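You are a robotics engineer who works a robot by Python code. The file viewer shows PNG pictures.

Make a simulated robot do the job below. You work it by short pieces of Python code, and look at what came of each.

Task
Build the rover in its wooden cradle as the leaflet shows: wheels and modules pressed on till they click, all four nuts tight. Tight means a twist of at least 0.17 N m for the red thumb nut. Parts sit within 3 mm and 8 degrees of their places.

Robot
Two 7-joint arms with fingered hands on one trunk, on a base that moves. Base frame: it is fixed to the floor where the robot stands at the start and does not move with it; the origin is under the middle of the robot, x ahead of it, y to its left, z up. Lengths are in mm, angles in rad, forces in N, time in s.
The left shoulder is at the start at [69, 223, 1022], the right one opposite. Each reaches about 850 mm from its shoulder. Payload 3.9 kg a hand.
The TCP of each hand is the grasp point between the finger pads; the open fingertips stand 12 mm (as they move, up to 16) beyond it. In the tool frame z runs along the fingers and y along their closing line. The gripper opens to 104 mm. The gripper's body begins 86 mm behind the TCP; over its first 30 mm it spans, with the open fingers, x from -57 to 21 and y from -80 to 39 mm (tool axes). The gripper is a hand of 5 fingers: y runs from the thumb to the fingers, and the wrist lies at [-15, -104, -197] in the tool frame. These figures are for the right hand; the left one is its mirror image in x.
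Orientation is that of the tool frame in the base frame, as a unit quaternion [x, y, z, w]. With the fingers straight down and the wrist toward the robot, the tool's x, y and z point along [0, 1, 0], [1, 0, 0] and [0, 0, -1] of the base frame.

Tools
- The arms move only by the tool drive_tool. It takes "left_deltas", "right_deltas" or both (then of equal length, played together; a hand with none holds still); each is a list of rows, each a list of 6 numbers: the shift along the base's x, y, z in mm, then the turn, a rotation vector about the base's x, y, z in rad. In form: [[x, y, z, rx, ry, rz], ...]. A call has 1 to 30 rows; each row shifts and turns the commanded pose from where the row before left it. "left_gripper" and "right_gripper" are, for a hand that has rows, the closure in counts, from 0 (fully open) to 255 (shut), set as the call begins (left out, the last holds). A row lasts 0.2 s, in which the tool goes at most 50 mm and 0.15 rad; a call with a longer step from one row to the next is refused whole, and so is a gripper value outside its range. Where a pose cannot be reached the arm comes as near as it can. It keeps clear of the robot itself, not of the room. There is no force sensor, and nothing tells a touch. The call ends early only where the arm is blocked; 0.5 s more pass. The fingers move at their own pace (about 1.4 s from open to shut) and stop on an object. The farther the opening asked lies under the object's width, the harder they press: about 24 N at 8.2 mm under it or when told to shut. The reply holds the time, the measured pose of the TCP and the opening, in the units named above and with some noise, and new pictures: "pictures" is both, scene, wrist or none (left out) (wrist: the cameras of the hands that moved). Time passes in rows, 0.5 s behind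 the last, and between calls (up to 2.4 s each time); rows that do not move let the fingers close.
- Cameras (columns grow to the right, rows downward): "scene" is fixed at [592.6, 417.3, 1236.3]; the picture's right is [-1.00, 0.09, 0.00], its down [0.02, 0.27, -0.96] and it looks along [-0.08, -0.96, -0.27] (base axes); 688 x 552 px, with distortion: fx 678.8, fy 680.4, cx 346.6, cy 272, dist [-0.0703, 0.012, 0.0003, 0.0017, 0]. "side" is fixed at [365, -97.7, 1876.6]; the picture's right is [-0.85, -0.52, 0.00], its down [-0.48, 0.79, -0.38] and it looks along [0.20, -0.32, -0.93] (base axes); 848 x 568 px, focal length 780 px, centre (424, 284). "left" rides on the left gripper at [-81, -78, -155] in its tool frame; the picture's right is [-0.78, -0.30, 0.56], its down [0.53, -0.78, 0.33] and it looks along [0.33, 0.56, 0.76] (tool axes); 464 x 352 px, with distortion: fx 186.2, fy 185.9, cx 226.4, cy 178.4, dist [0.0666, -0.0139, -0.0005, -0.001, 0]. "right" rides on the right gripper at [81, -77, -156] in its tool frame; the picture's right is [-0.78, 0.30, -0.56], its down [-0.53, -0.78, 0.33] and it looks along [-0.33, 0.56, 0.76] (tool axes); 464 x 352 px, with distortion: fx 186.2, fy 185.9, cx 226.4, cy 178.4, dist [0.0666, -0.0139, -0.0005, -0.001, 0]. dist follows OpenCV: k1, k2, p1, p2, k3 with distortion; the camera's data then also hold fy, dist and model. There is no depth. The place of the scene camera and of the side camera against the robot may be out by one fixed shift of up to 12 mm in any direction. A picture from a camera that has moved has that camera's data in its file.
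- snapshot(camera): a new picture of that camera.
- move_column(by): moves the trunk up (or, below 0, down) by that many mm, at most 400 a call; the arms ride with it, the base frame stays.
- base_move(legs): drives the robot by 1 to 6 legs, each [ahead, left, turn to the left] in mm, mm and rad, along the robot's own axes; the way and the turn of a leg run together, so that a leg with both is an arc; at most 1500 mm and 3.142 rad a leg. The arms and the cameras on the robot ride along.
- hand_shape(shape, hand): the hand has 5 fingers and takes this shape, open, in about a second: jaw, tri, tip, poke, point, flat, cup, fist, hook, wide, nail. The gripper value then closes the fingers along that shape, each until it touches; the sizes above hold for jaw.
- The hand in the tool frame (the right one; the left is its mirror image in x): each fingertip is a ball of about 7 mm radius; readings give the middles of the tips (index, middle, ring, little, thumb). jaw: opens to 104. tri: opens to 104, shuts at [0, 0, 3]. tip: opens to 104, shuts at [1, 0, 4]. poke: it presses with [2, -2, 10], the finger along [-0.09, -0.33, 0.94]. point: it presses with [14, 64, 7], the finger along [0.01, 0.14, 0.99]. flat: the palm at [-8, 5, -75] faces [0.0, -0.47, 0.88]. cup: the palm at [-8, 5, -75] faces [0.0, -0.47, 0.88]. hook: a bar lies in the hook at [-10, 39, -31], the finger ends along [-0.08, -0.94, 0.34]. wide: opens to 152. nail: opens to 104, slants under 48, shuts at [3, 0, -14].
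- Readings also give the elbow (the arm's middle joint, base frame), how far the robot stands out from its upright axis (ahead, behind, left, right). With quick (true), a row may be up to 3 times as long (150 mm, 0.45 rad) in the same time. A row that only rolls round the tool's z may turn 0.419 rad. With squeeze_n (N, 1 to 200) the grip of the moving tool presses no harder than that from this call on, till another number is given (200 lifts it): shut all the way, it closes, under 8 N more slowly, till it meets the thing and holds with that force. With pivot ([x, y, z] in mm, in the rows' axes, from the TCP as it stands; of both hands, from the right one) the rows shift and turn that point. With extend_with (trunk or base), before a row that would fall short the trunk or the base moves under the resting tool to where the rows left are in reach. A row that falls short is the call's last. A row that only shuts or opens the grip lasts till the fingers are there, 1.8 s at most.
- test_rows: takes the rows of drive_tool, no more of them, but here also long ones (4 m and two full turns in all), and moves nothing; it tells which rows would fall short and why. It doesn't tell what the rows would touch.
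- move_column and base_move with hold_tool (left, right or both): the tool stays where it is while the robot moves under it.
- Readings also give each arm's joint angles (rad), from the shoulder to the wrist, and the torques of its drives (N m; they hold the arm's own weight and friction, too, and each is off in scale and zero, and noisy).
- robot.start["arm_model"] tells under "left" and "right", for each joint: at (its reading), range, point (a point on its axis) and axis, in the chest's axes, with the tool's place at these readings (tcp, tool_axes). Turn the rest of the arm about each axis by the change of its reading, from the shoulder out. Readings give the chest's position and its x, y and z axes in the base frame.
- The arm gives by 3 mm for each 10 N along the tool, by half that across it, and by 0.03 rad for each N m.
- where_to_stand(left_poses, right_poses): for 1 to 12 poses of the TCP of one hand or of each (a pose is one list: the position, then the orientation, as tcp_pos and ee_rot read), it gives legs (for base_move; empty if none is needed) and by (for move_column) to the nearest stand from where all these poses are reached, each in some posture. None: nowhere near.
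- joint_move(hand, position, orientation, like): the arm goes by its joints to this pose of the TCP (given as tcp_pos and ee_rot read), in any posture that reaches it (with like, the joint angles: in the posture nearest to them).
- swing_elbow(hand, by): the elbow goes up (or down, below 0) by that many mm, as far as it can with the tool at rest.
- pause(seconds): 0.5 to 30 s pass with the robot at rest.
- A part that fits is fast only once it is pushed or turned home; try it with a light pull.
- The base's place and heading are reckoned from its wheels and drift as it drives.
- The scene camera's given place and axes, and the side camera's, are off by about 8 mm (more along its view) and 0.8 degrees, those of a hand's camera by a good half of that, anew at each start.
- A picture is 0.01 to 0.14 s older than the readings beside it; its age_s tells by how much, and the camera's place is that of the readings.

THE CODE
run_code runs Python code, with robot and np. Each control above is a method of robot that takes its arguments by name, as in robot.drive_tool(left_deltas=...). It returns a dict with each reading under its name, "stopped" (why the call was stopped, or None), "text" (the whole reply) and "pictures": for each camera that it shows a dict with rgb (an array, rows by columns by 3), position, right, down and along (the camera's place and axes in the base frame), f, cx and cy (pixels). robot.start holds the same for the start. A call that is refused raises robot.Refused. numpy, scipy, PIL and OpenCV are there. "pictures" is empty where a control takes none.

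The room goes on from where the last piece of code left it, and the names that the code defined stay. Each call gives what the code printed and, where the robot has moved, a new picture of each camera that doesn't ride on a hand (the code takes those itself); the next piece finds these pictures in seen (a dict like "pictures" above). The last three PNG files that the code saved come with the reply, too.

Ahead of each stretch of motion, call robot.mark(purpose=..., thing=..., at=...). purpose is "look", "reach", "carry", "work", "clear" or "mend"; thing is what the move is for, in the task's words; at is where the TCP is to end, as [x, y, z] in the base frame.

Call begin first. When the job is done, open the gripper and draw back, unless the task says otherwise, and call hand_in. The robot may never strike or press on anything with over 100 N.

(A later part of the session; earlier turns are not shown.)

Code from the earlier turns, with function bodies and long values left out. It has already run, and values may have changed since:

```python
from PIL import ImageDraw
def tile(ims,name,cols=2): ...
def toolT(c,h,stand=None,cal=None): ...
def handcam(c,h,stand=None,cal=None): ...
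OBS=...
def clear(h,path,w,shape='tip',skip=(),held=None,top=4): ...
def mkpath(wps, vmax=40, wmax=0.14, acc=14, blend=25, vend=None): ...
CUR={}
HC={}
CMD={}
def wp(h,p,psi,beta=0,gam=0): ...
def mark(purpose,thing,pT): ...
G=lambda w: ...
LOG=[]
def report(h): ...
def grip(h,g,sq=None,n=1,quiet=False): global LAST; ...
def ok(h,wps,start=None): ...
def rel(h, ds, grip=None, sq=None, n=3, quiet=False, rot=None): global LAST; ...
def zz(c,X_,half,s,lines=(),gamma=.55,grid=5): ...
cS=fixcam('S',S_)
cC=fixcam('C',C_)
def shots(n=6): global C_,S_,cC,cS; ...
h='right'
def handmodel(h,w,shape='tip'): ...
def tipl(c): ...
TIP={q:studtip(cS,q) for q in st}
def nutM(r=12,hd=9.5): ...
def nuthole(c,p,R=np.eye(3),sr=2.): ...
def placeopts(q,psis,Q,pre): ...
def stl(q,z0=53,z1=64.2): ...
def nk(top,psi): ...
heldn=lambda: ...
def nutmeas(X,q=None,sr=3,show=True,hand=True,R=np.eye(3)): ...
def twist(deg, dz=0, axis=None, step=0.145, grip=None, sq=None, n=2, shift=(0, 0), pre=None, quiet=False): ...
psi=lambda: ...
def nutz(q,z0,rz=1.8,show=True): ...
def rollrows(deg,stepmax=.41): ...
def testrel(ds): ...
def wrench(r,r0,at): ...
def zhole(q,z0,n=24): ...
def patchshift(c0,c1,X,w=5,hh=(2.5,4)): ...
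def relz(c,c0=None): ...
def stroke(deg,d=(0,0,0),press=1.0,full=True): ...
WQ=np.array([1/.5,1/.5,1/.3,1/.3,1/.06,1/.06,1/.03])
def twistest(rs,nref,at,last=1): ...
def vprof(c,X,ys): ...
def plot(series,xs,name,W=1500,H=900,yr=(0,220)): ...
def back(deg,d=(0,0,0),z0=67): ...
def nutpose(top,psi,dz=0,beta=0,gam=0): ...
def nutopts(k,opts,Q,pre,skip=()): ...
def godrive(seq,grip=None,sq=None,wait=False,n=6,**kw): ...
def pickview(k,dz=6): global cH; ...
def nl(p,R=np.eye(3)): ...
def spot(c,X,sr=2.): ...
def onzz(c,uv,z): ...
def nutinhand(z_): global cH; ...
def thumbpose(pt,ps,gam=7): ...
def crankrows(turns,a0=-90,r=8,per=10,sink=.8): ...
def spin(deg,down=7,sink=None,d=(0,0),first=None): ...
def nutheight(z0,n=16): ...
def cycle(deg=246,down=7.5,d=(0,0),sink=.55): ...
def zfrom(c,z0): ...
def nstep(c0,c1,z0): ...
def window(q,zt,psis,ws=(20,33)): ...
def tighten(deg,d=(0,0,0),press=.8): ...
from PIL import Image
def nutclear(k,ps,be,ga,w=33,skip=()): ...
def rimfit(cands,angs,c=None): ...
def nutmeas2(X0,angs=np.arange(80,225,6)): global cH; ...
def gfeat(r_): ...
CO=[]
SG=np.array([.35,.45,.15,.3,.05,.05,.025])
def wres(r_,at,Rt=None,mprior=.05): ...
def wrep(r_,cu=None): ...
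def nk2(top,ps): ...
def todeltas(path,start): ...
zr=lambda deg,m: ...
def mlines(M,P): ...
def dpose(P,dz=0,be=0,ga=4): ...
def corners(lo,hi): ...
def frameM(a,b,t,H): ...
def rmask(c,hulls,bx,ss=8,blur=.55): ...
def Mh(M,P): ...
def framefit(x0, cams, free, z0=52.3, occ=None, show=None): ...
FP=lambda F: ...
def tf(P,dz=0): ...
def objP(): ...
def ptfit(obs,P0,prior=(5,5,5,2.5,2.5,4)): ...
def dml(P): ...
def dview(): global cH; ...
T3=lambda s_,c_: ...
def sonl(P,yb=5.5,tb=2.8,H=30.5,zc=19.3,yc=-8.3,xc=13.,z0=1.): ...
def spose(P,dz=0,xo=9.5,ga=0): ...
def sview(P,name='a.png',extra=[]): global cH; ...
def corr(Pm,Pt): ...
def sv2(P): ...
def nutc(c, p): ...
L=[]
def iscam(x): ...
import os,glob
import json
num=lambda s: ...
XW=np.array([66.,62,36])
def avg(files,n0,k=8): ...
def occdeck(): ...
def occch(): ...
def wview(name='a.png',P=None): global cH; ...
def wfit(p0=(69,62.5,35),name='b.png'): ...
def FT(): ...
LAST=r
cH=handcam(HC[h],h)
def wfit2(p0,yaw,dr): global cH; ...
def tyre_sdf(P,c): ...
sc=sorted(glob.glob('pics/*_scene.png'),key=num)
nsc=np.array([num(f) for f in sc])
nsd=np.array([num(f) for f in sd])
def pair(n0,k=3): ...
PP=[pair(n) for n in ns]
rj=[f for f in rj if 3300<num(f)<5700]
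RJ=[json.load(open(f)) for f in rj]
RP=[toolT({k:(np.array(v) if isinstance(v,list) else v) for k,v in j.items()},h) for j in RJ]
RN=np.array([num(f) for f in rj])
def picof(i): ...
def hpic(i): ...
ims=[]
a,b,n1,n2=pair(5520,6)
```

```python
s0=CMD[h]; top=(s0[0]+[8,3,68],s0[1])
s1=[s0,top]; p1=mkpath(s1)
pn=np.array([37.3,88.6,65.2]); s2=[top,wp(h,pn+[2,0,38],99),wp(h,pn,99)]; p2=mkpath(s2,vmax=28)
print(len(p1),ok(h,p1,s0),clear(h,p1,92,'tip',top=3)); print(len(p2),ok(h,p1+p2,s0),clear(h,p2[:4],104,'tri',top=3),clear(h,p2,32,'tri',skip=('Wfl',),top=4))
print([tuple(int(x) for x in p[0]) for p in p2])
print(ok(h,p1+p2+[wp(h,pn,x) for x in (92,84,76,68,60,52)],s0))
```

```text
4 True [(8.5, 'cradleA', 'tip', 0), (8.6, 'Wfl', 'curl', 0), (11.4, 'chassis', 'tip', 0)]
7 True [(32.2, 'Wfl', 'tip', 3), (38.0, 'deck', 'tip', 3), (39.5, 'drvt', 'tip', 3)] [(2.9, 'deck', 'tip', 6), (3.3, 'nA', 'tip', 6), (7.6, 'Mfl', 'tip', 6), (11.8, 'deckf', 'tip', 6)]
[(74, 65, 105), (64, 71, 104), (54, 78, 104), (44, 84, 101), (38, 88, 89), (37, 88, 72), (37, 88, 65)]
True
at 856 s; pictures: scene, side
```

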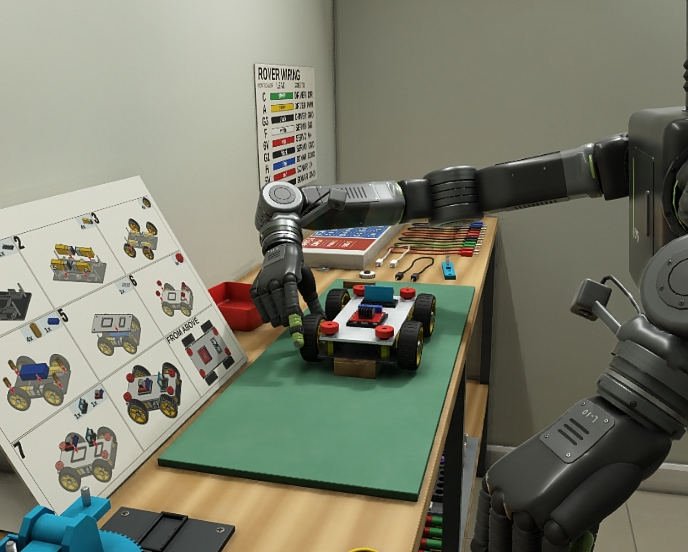

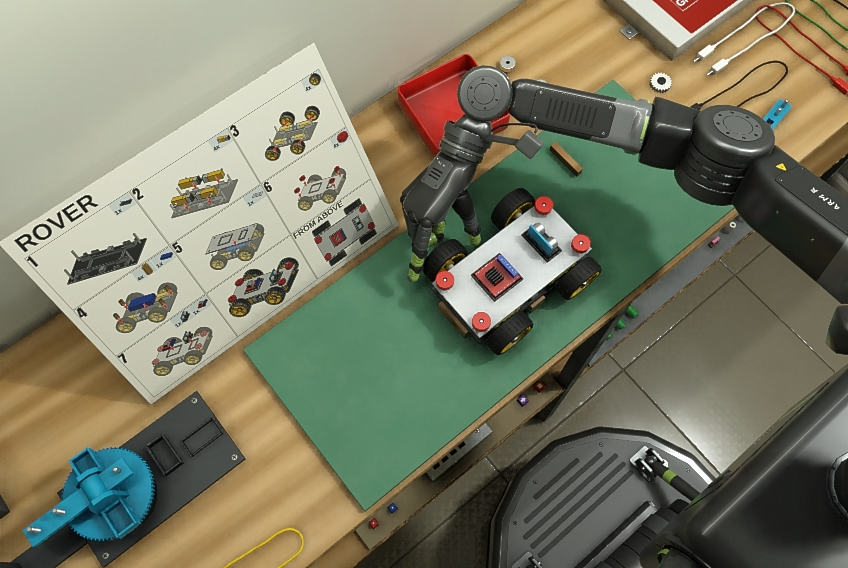

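```python
mark('clear','wheel',top[0]); godrive(s1,n=1)
mark('mend','red thumb nut',pn)
r=robot.hand_shape(shape='tri',hand='right'); print(r['stopped'],r['right_shape'],r['right_width'])
godrive([top,wp(h,pn+[2,0,38],99),wp(h,pn+[0,0,14],99)],grip=G(33),sq=200,vmax=28); wrep(LAST); print(np.round(LAST['right_fingertips'],1).tolist())
def nview(name='a.png'):
    global cH
    shots(10); cH=handcam(HC[h],h); Xw=np.array([42.,82,62])
    tile([zz(cS,Xw,42,10,lines=tipl(cS),gamma=.6,grid=0),zz(cC,Xw,42,10,lines=tipl(cC),gamma=.5,grid=0),zz(cH,Xw,60,7,lines=tipl(cH),gamma=.6,grid=0)],name,cols=2)
nview()
```

```text
right t 857.0 at [ 77.9  59.9 106.5] err [-1.62 -1.98  1.07] [-0.18  0.   -0.17] w 89.7 idx [-0.5 50.3  4. ] th [  0.7 -53.    2.6] q [ 1.51  0.15 -1.25  0.83  2.18 -1.45 -0.78]
None tri 95.1
right t 859.8 at [37.1 87.6 81. ] err [-0.18 -1.01  1.76] [-0.43  0.02 -0.02] w 32.4 idx [ 8.1 21.8  3.6] th [ -0.1 -24.2   3.4] q [ 1.59  0.24 -1.41  1.36  1.86 -1.18 -0.66]
   model: Ftool [-0.   0.3  0. ] twist -0.061 chi2 3.3
[[8.1, 21.8, 3.6], [-8.2, 23.0, 4.2], [-24.6, -7.1, -55.7], [-36.4, -7.9, -62.0], [-0.1, -24.2, 3.4]]
at 860 s; pictures: scene, side, a.png
```

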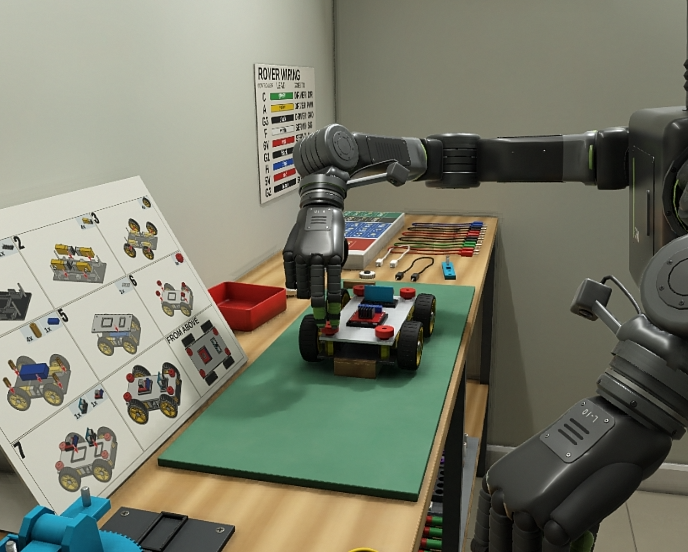

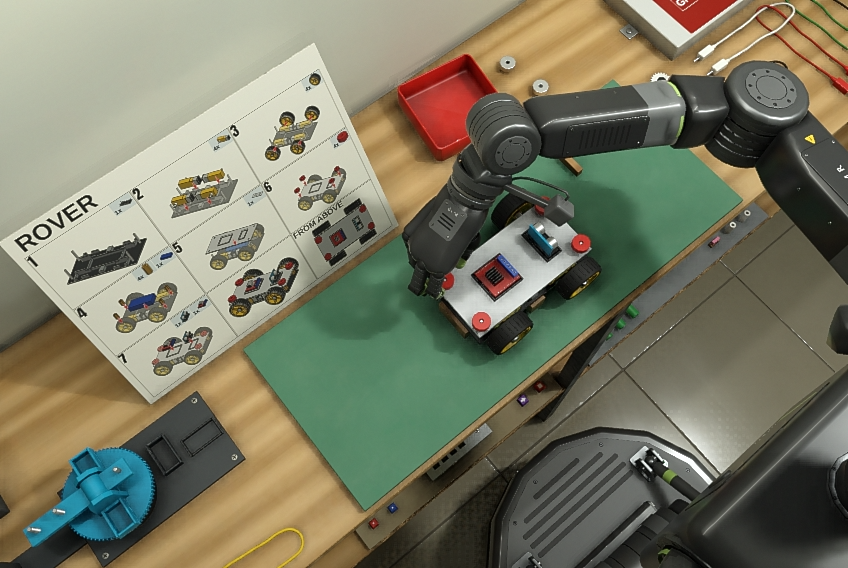

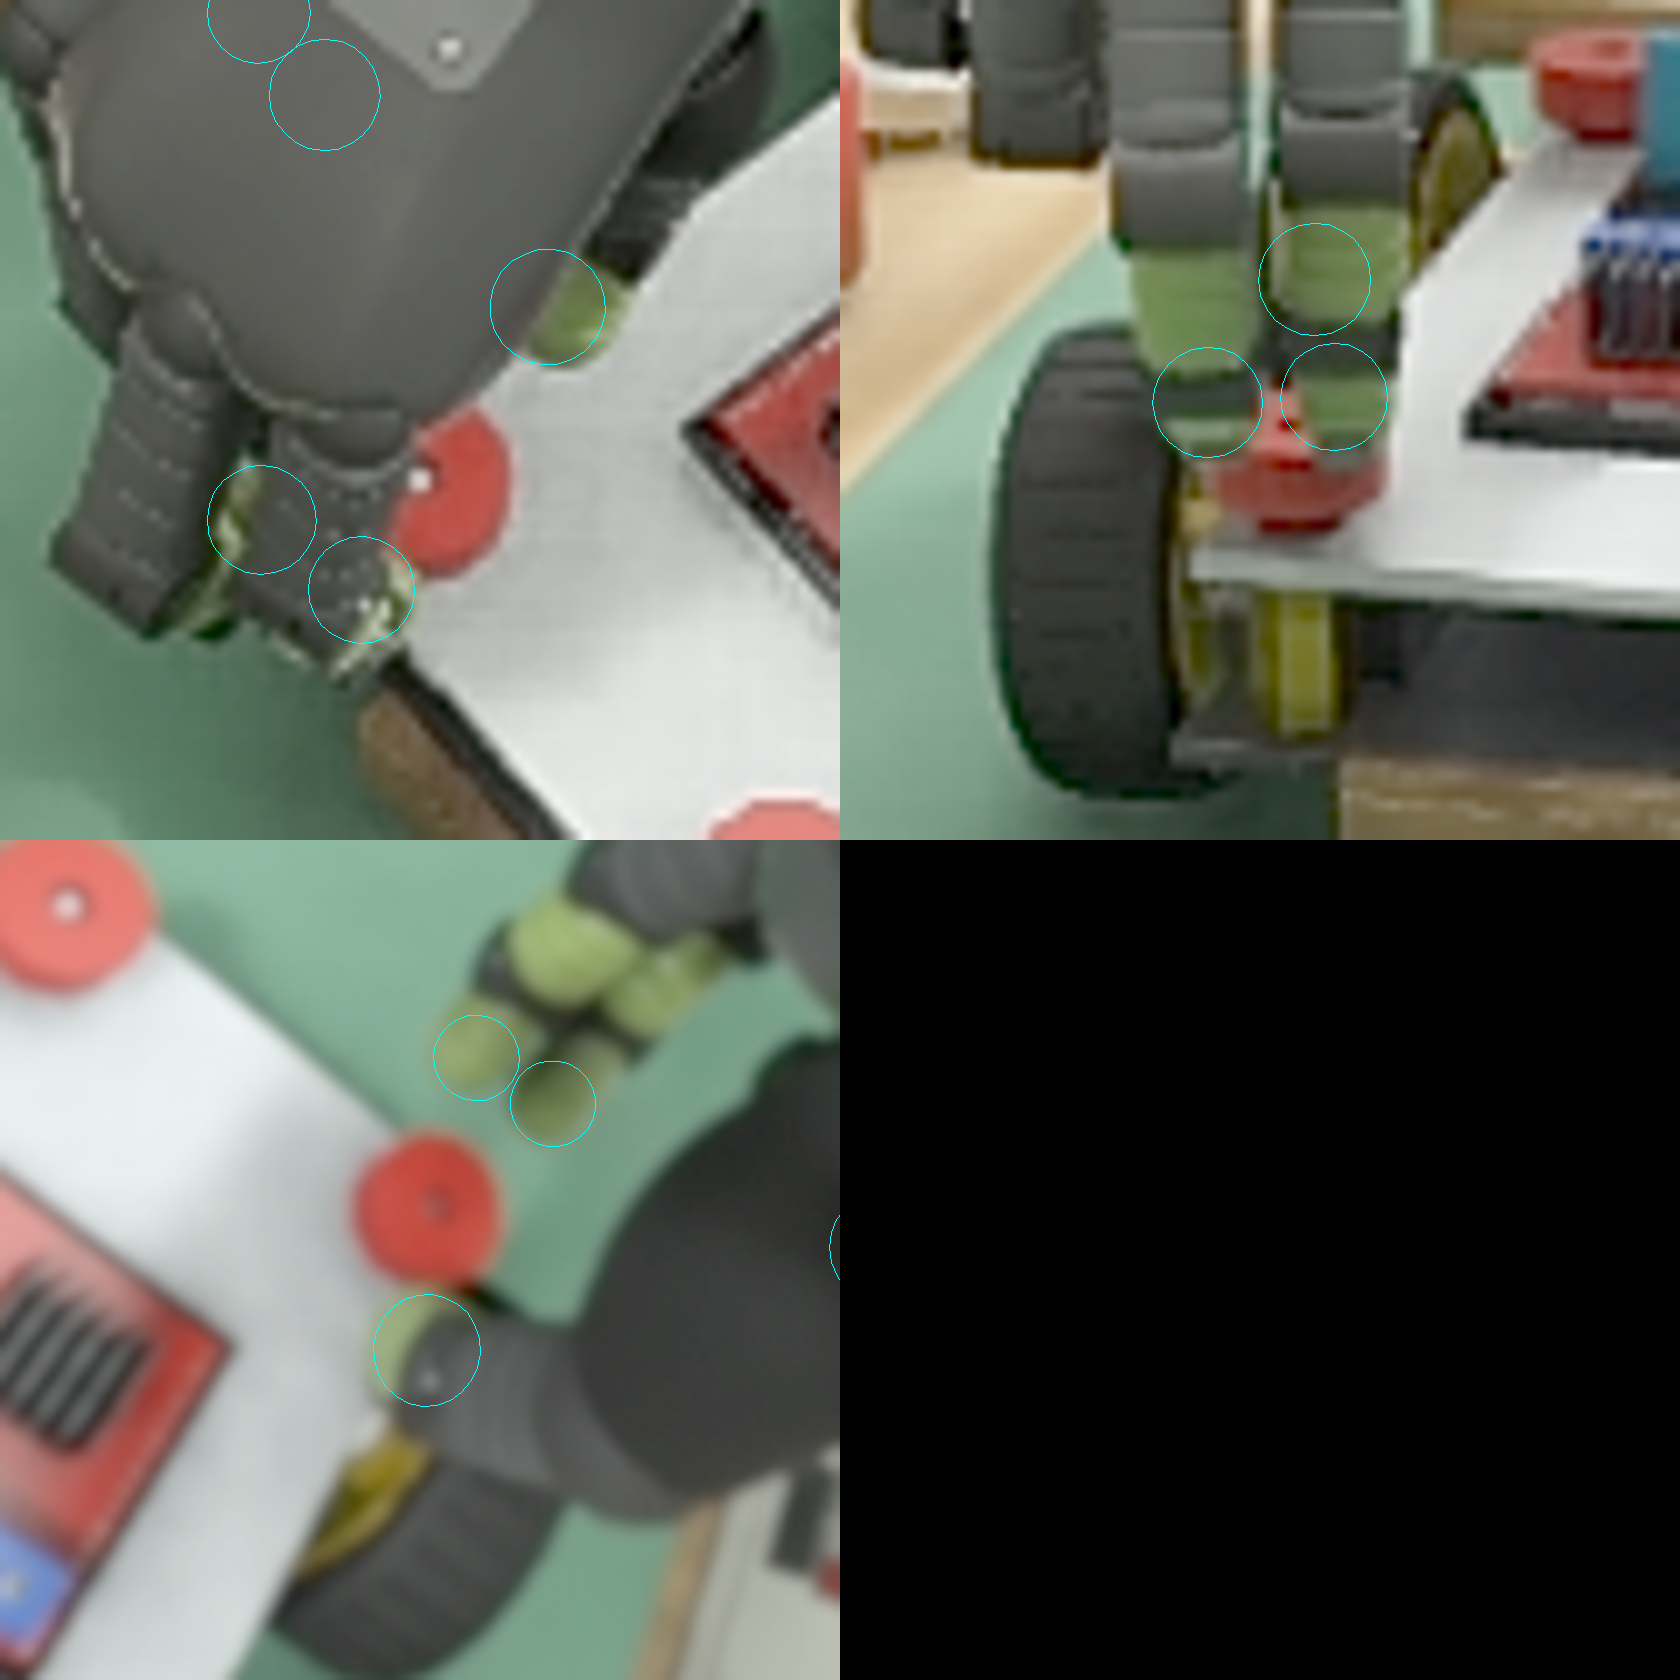

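```python
rel(h,[(0.2,0.8,-9),(0,0.2,-5.6)],quiet=True,n=1); report(h); wrep(LAST); R_free=LAST
mark('mend','red thumb nut',CUR[h][0])
rel(h,[(0,0,0)],grip=255,sq=200,n=1); wrep(LAST); R_grip=LAST; print(np.round(LAST['right_fingertips'],1).tolist())
if LAST['right_width']>10:
    rel(h,rollrows(-32,.3)); wrep(LAST); R_t1=LAST; print(np.round(LAST['right_fingertips'],1).tolist()); twistest([R_free,R_grip,R_t1],2,np.array([36.6,88.7,62]))
nview()
```

```text
right t 860.7 at [36.8 89.  66.2] err [-0.65 -0.63  1.55] [-0.39  0.17 -0.06] w 32.4 idx [ 8.1 21.8  3.6] th [ -0.1 -24.2   3.4] q [ 1.56  0.24 -1.42  1.36  1.84 -1.16 -0.67]
   model: Ftool [-0.  -0.1 -0. ] twist -0.062 chi2 0.7
right t 861.8 at [37.3 88.9 64.3] err [-0.2  -0.73 -0.25] [-0.42  0.21 -0.01] w 17.2 idx [ 9.3 13.4  4.5] th [  0.2 -16.2   3.4] q [ 1.56  0.24 -1.42  1.36  1.84 -1.16 -0.67]
   model: Ftool [-0.  -0.  -1.1] twist -0.064 chi2 1.1
[[9.3, 13.4, 4.5], [-8.8, 13.7, 3.9], [-25.5, -6.3, -57.9], [-35.6, -8.1, -64.6], [0.2, -16.2, 3.4]]
right t 862.8 at [34.6 90.6 64. ] err [-2.89  1.01 -0.64] [ 0.41 -0.17  0.09] w 12.1 idx [ 9.3 11.   4.3] th [ -8.1 -16.2   2.3] q [ 1.67  0.33 -1.58  1.64  1.46 -0.92  0.19]
   model: Ftool [-1.8 -0.5 -2.1] twist 0.071 chi2 9.1
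[[9.3, 11.0, 4.3], [-5.9, 14.5, 4.7], [-25.2, -6.1, -63.9], [-36.4, -7.4, -70.0], [-8.1, -16.2, 2.3]]
F [4.1 0.  0.4] cw twist 0.239
at 863 s; pictures: scene, side, a.png
```

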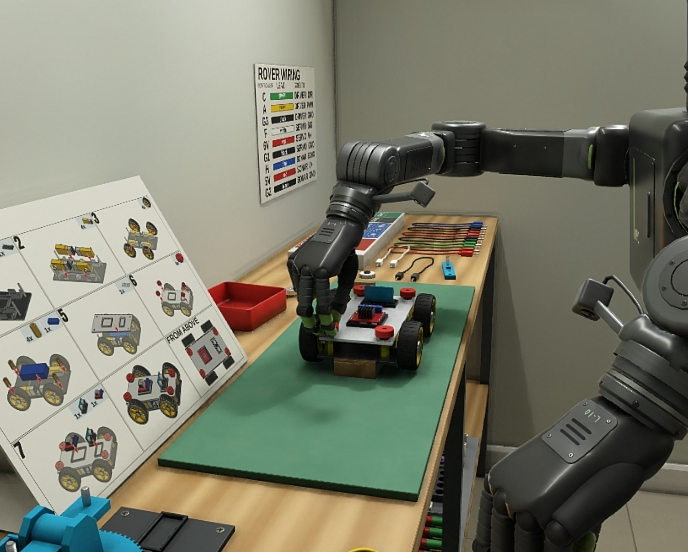

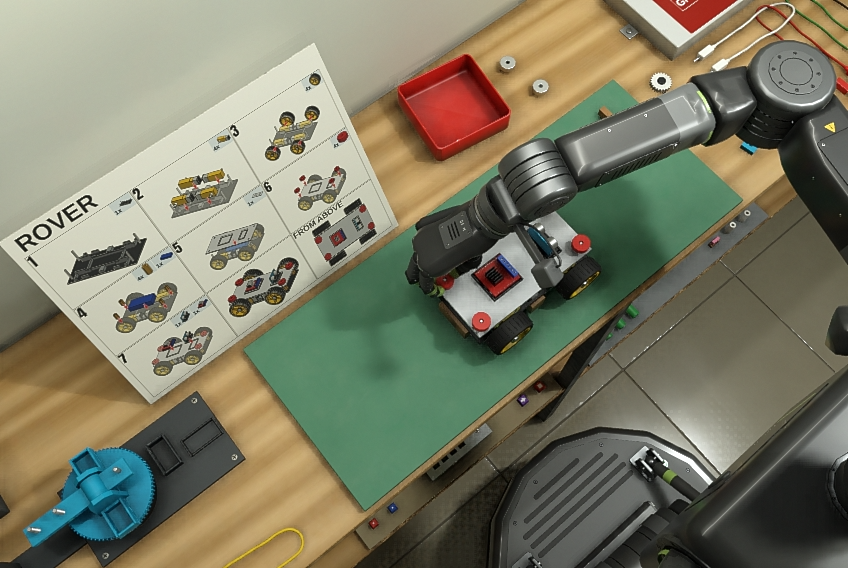

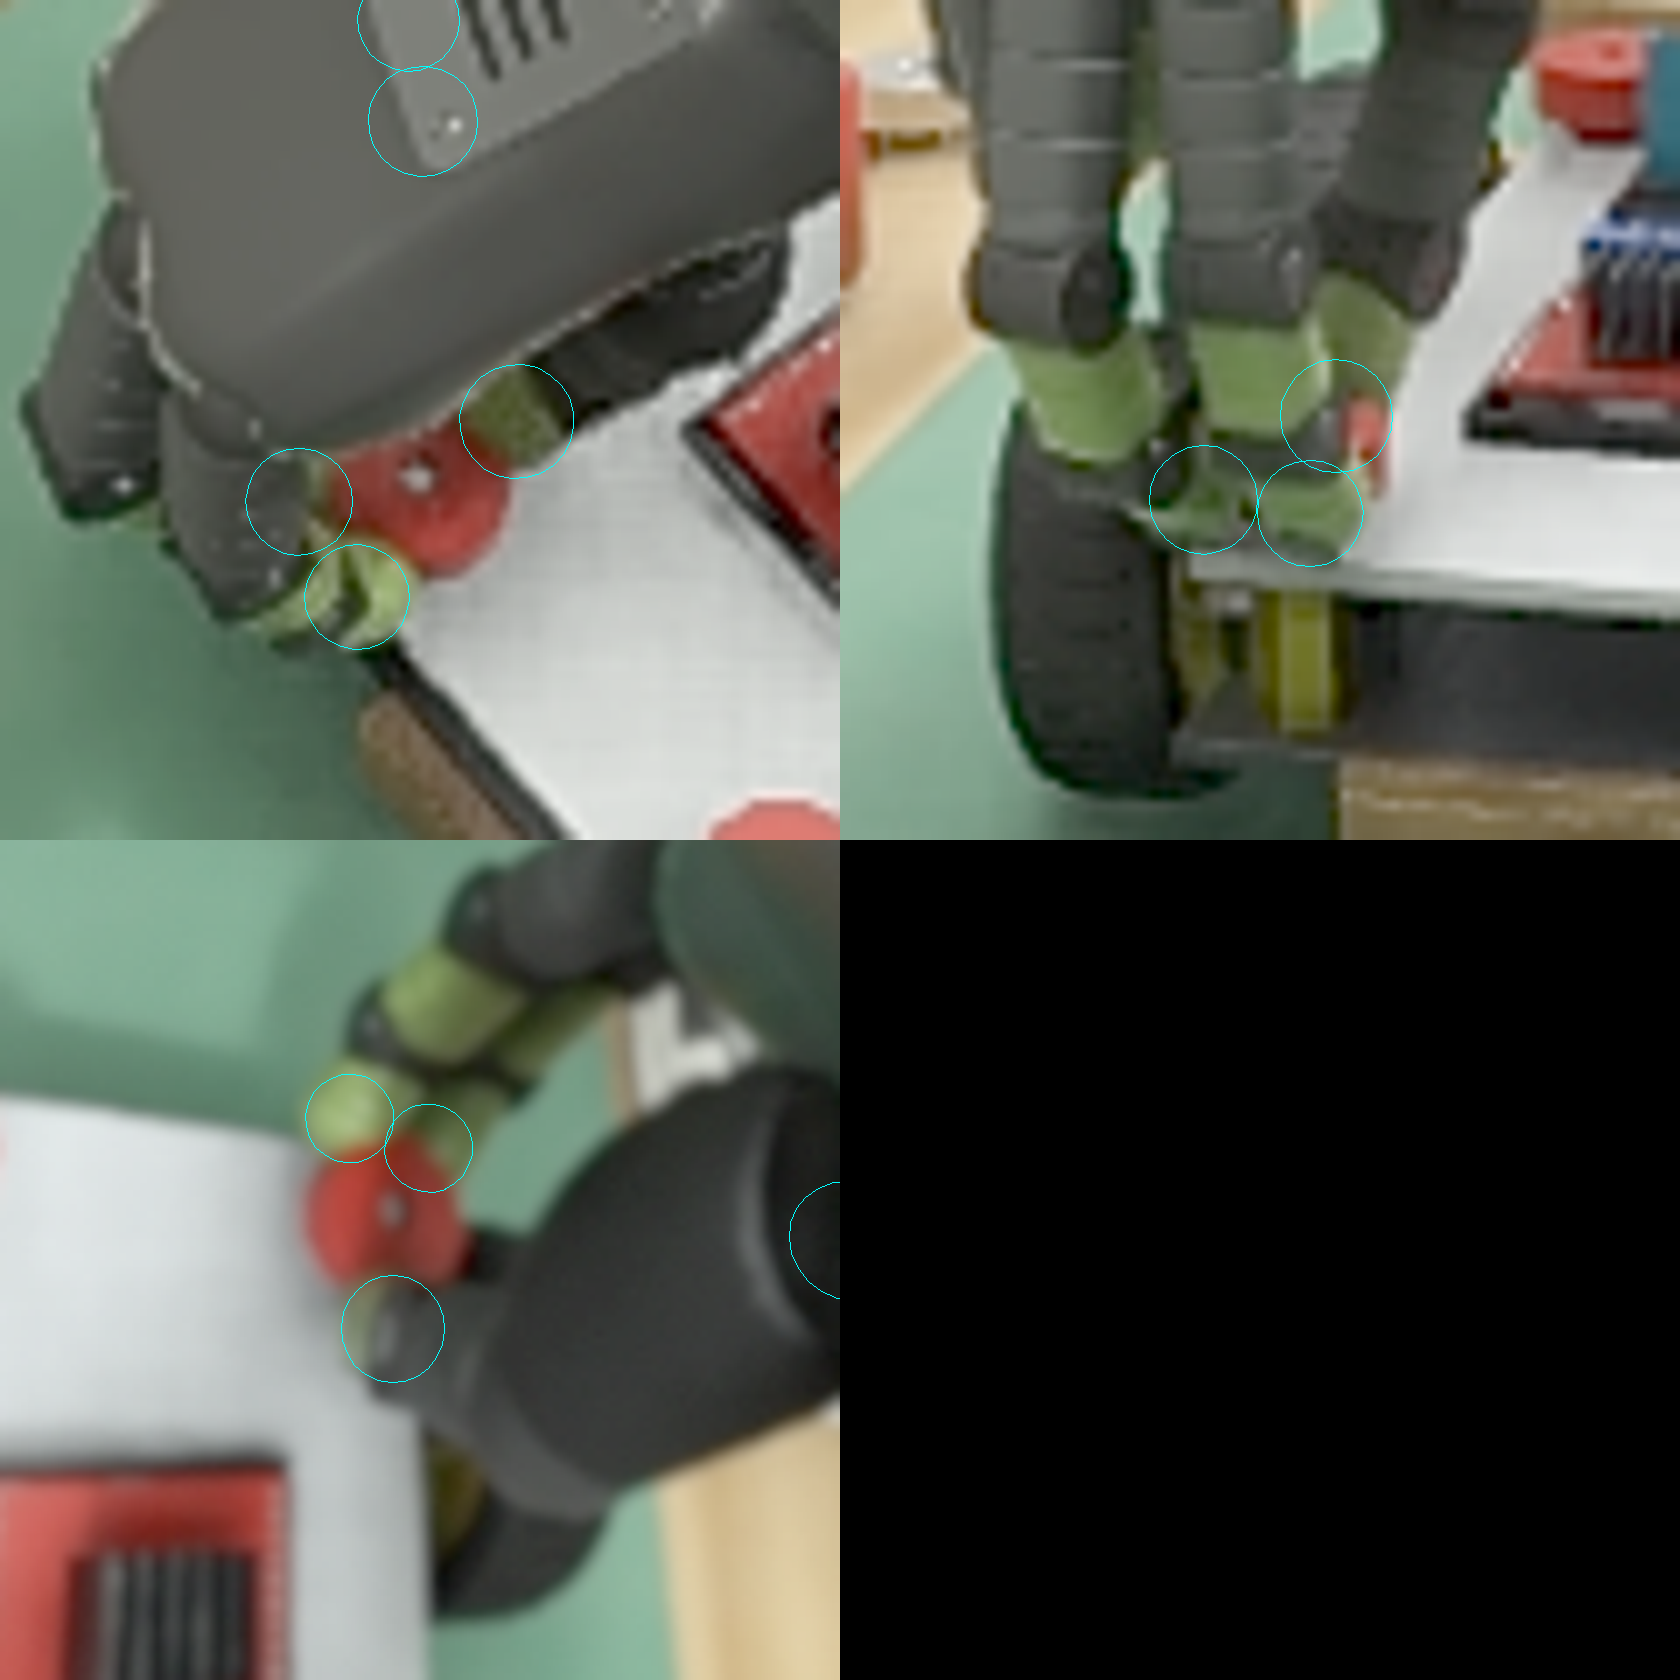

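```python
print('SG',SG.round(3),'WQ',WQ)
at=np.array([36.6,88.7,61.5])
for r_ in (R_free,R_grip,R_t1):
    x,sd_,c2=wres(r_,at); F=gfeat(r_); e=np.array(r_[h+'_joint torques'])-np.array([F[j]@CO[j][:-1] for j in range(7)])
    print(r_['right_joint torques'],'res',e.round(2),'x',x.round(2),'sd',sd_.round(3),'c2 %.1f'%c2)
J,_=wrench(R_t1,R_t1,at); print(J.round(3))
for i in (192,195,215,218,241,244,268,271,274):
    r_=LOG[i][3]; F=gfeat(r_); e=np.array(r_[h+'_joint torques'])-np.array([F[j]@CO[j][:-1] for j in range(7)]); cu=LOG[i][2][0]; a_=np.array([np.sign(cu[0])*37,np.sign(cu[1])*88.5,61.5])
    print(i,'res',e.round(2),[ (wres(r_,a_,mprior=m)[0][3:]).round(2).tolist() for m in (.02,.05,.15)],wres(r_,a_)[1][5].round(3))
print('now',[ (wres(R_t1,at,mprior=m)[0]).round(2).tolist() for m in (.02,.05,.15)])
```

```text
SG [0.35 0.45 0.15 0.3  0.05 0.05 0.03] WQ [ 2.    2.    3.33  3.33 16.67 16.67 33.33]
[15.18, 0.82, 6.26, 1.35, 0.2, 0.4, -0.11] res [-0.2   0.2   0.03  0.06 -0.   -0.04 -0.05] x [ 0.03 -0.13  0.02  0.01  0.    0.06] sd [0.31 0.38 0.39 0.05 0.05 0.04] c2 0.7
[15.66, 0.83, 6.7, 1.28, 0.3, 0.5, -0.1] res [ 0.28  0.21  0.47 -0.01  0.1   0.06 -0.04] x [ 0.05 -0.03  1.12  0.01  0.01  0.06] sd [0.31 0.38 0.39 0.05 0.05 0.04] c2 1.1
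[16.07, 1.68, 7.14, -1.2, -0.49, 0.6, -0.05] res [ 1.69  0.81  0.64 -1.46 -0.27  0.04  0.01] x [ 1.42 -1.16  2.11  0.    0.02 -0.07] sd [0.34 0.41 0.42 0.05 0.05 0.04] c2 9.1
[[ 0.2   0.    0.44  0.01 -1.    0.  ]
 [ 0.3  -0.44  0.01  0.01 -0.   -1.  ]
 [ 0.06  0.19  0.43  0.95 -0.31  0.01]
 [-0.39  0.12 -0.   -0.01  0.01  1.  ]
 [-0.19  0.05 -0.    0.25  0.97 -0.01]
 [ 0.04  0.2   0.1   0.96 -0.24  0.12]
 [-0.03  0.02  0.01  0.24  0.56 -0.8 ]]
192 res [ 1.2   1.24  0.54 -1.55 -0.43  0.42 -0.  ] [[0.0, 0.0, -0.15], [0.01, 0.0, -0.15], [0.06, 0.02, -0.14]] 0.041
195 res [ 1.04  0.01  0.9  -1.03 -0.09  0.93  0.18] [[0.0, -0.0, -0.34], [0.0, -0.0, -0.34], [0.02, -0.01, -0.34]] 0.041
215 res [ 0.22  0.53 -0.09 -1.36 -0.26 -0.57  0.05] [[-0.0, 0.0, -0.15], [-0.01, 0.01, -0.15], [-0.06, 0.07, -0.17]] 0.04
218 res [ 2.29  1.27  0.49 -2.53 -0.58 -0.91  0.1 ] [[-0.0, 0.01, -0.29], [-0.0, 0.03, -0.28], [-0.03, 0.21, -0.25]] 0.04
241 res [-0.24  1.19 -0.29 -1.58 -0.2  -0.43  0.06] [[0.0, 0.01, -0.18], [0.0, 0.03, -0.16], [-0.01, 0.2, -0.07]] 0.042
244 res [ 1.18  1.33 -0.27 -2.49 -0.75 -0.32  0.08] [[-0.0, 0.0, -0.29], [-0.01, 0.02, -0.29], [-0.08, 0.1, -0.25]] 0.041
268 res [-0.22 -0.57 -0.34 -0.28  0.23 -0.16 -0.  ] [[-0.0, 0.0, -0.02], [-0.01, 0.01, -0.02], [-0.08, 0.1, -0.01]] 0.039
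271 res [ 0.77  1.18  0.1  -2.49 -0.62 -0.33  0.09] [[-0.0, 0.0, -0.23], [-0.0, 0.03, -0.22], [-0.06, 0.18, -0.18]] 0.039
274 res [ 0.21 -1.83  0.21  2.02  0.69  0.11  0.22] [[-0.0, -0.01, -0.15], [-0.02, -0.03, -0.17], [-0.09, -0.19, -0.25]] 0.039
now [[1.33, -1.16, 2.11, 0.0, 0.0, -0.08], [1.42, -1.16, 2.11, 0.0, 0.02, -0.07], [2.02, -1.09, 2.1, -0.01, 0.16, -0.0]]
at 863 s; pictures: none, as the robot has not moved
```

```python
rel(h,rollrows(-18,.2)); wrep(LAST); RL=[LAST]; print(np.round(LAST['right_fingertips'],1).tolist())
for k in range(3): RL.append(robot.pause(seconds=0.5))
for r_ in RL:
    x,sd_,c2=wres(r_,at); print(r_['right_joint torques'],'x',x.round(2),'c2 %.1f'%c2,np.round(r_['right_fingertips'],1)[[0,1,4]].tolist())
nview()
```

```text
right t 863.7 at [37.1 87.4 64. ] err [-0.43 -2.22 -0.62] [0.16 0.06 0.1 ] w 12.6 idx [ 8.4 11.7  3.6] th [ -6.  -16.6   2.5] q [ 1.72  0.31 -1.64  1.72  1.23 -0.98  0.69]
   model: Ftool [ 2.4 -1.1 -1.5] twist 0.235 chi2 7.2
[[8.4, 11.7, 3.6], [-9.9, 13.3, 2.8], [-24.8, -5.2, -66.3], [-36.8, -5.8, -70.4], [-6.0, -16.6, 2.5]]
[14.77, -0.73, 6.95, 0.59, 0.02, 0.61, 0.22] x [-2.59  0.72  1.48 -0.02 -0.01 -0.24] c2 7.2 [[8.4, 11.7, 3.6], [-9.9, 13.3, 2.8], [-6.0, -16.6, 2.5]]
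[14.56, -1.13, 6.92, 1.14, 0.19, 0.7, 0.3] x [-3.4   1.33  1.22 -0.02 -0.01 -0.3 ] c2 7.5 [[8.4, 14.1, 4.1], [-8.7, 13.1, 2.9], [-5.4, -16.5, 1.1]]
[14.22, -1.02, 6.99, 1.38, 0.14, 0.79, 0.33] x [-3.11  1.93  0.94 -0.02 -0.02 -0.32] c2 5.4 [[8.4, 14.1, 4.1], [-8.7, 13.1, 2.9], [-5.4, -16.5, 1.1]]
[14.14, -1.05, 7.06, 1.5, 0.16, 0.79, 0.34] x [-3.29  1.9   1.09 -0.02 -0.03 -0.33] c2 5.7 [[8.4, 14.1, 4.1], [-8.7, 13.1, 2.9], [-5.4, -16.5, 1.1]]
at 865 s; pictures: scene, side, a.png
```

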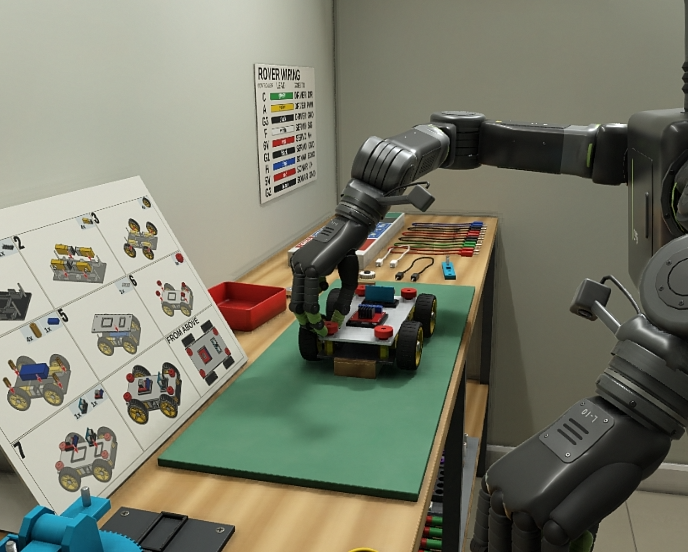

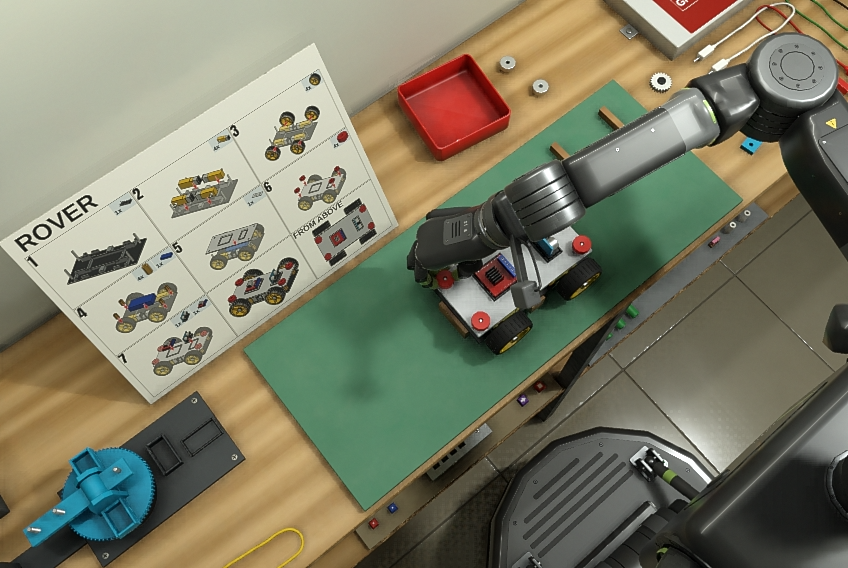

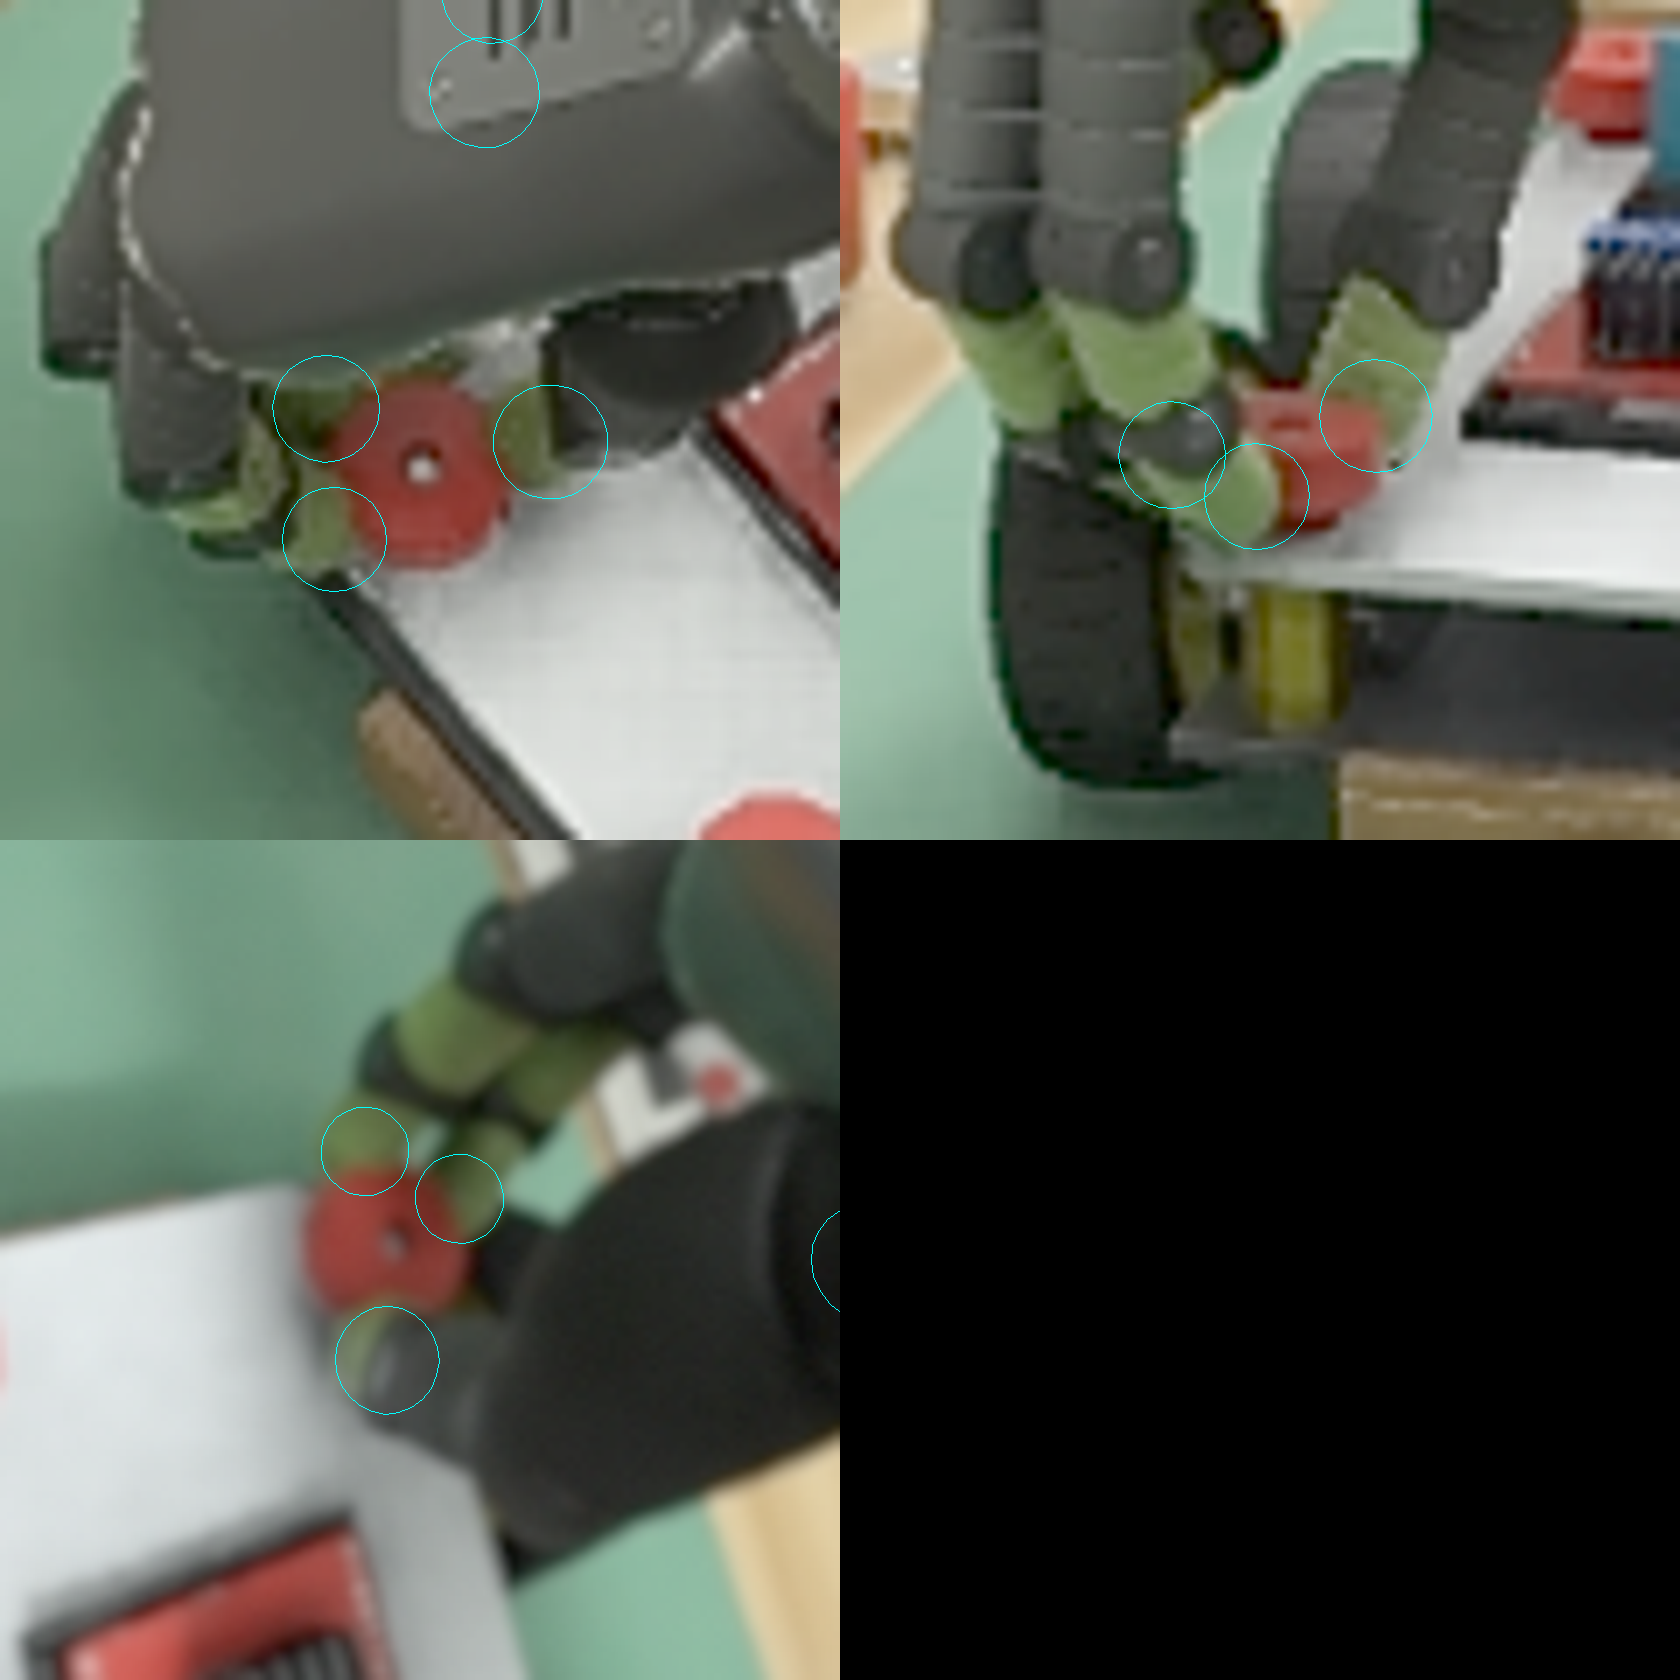

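```python
cL=(cS,cC)
mark('clear','red thumb nut',CUR[h][0]+[0,0,45])
grip(h,G(30),200); R0=[LAST,robot.pause(seconds=0.5)]
for r_ in R0:
    x,sd_,c2=wres(r_,at); print(r_['right_joint torques'],'x',x.round(2),'c2 %.1f'%c2)
twistest(R0+RL[1:],2,at,last=3)
nview(); a_=wfit2((66.4,62.5,35),0,3)
tile([zz(PP[-1][1],XW,36,8,lines=L[:2],gamma=.5,grid=0),zz(cL[1],XW,36,8,lines=L[:2],gamma=.5,grid=0),zz(cC,XW,36,8,lines=L[:2],gamma=.5,grid=0)],'b.png',cols=3)
```

```text
right t 866.8 at [36.1 88.1 63.5] err [-1.44 -1.49 -1.13] [-0.08  0.   -0.12] w 31.2 idx [ 9.1 21.8  3.8] th [  0.8 -22.8   3.1] q [ 1.73  0.31 -1.64  1.72  1.23 -0.99  0.7 ]
[14.18, 1.25, 6.45, -0.3, -0.4, 0.42, -0.07] x [-0.2  -0.28  0.34  0.01  0.01  0.02] c2 0.9
[14.31, 1.25, 6.45, -0.07, -0.42, 0.43, -0.06] x [-0.21 -0.22  0.38  0.01  0.    0.01] c2 0.6
F [-3.2  1.5  0.9] cw twist 0.289
F [-2.9  2.1  0.7] cw twist 0.308
F [-3.1  2.1  0.8] cw twist 0.315
wheel [66.57 62.29 35.76] yaw -1.3 droop 3.8 [0, 39]
at 867 s; pictures: scene, side, a.png, b.png
```

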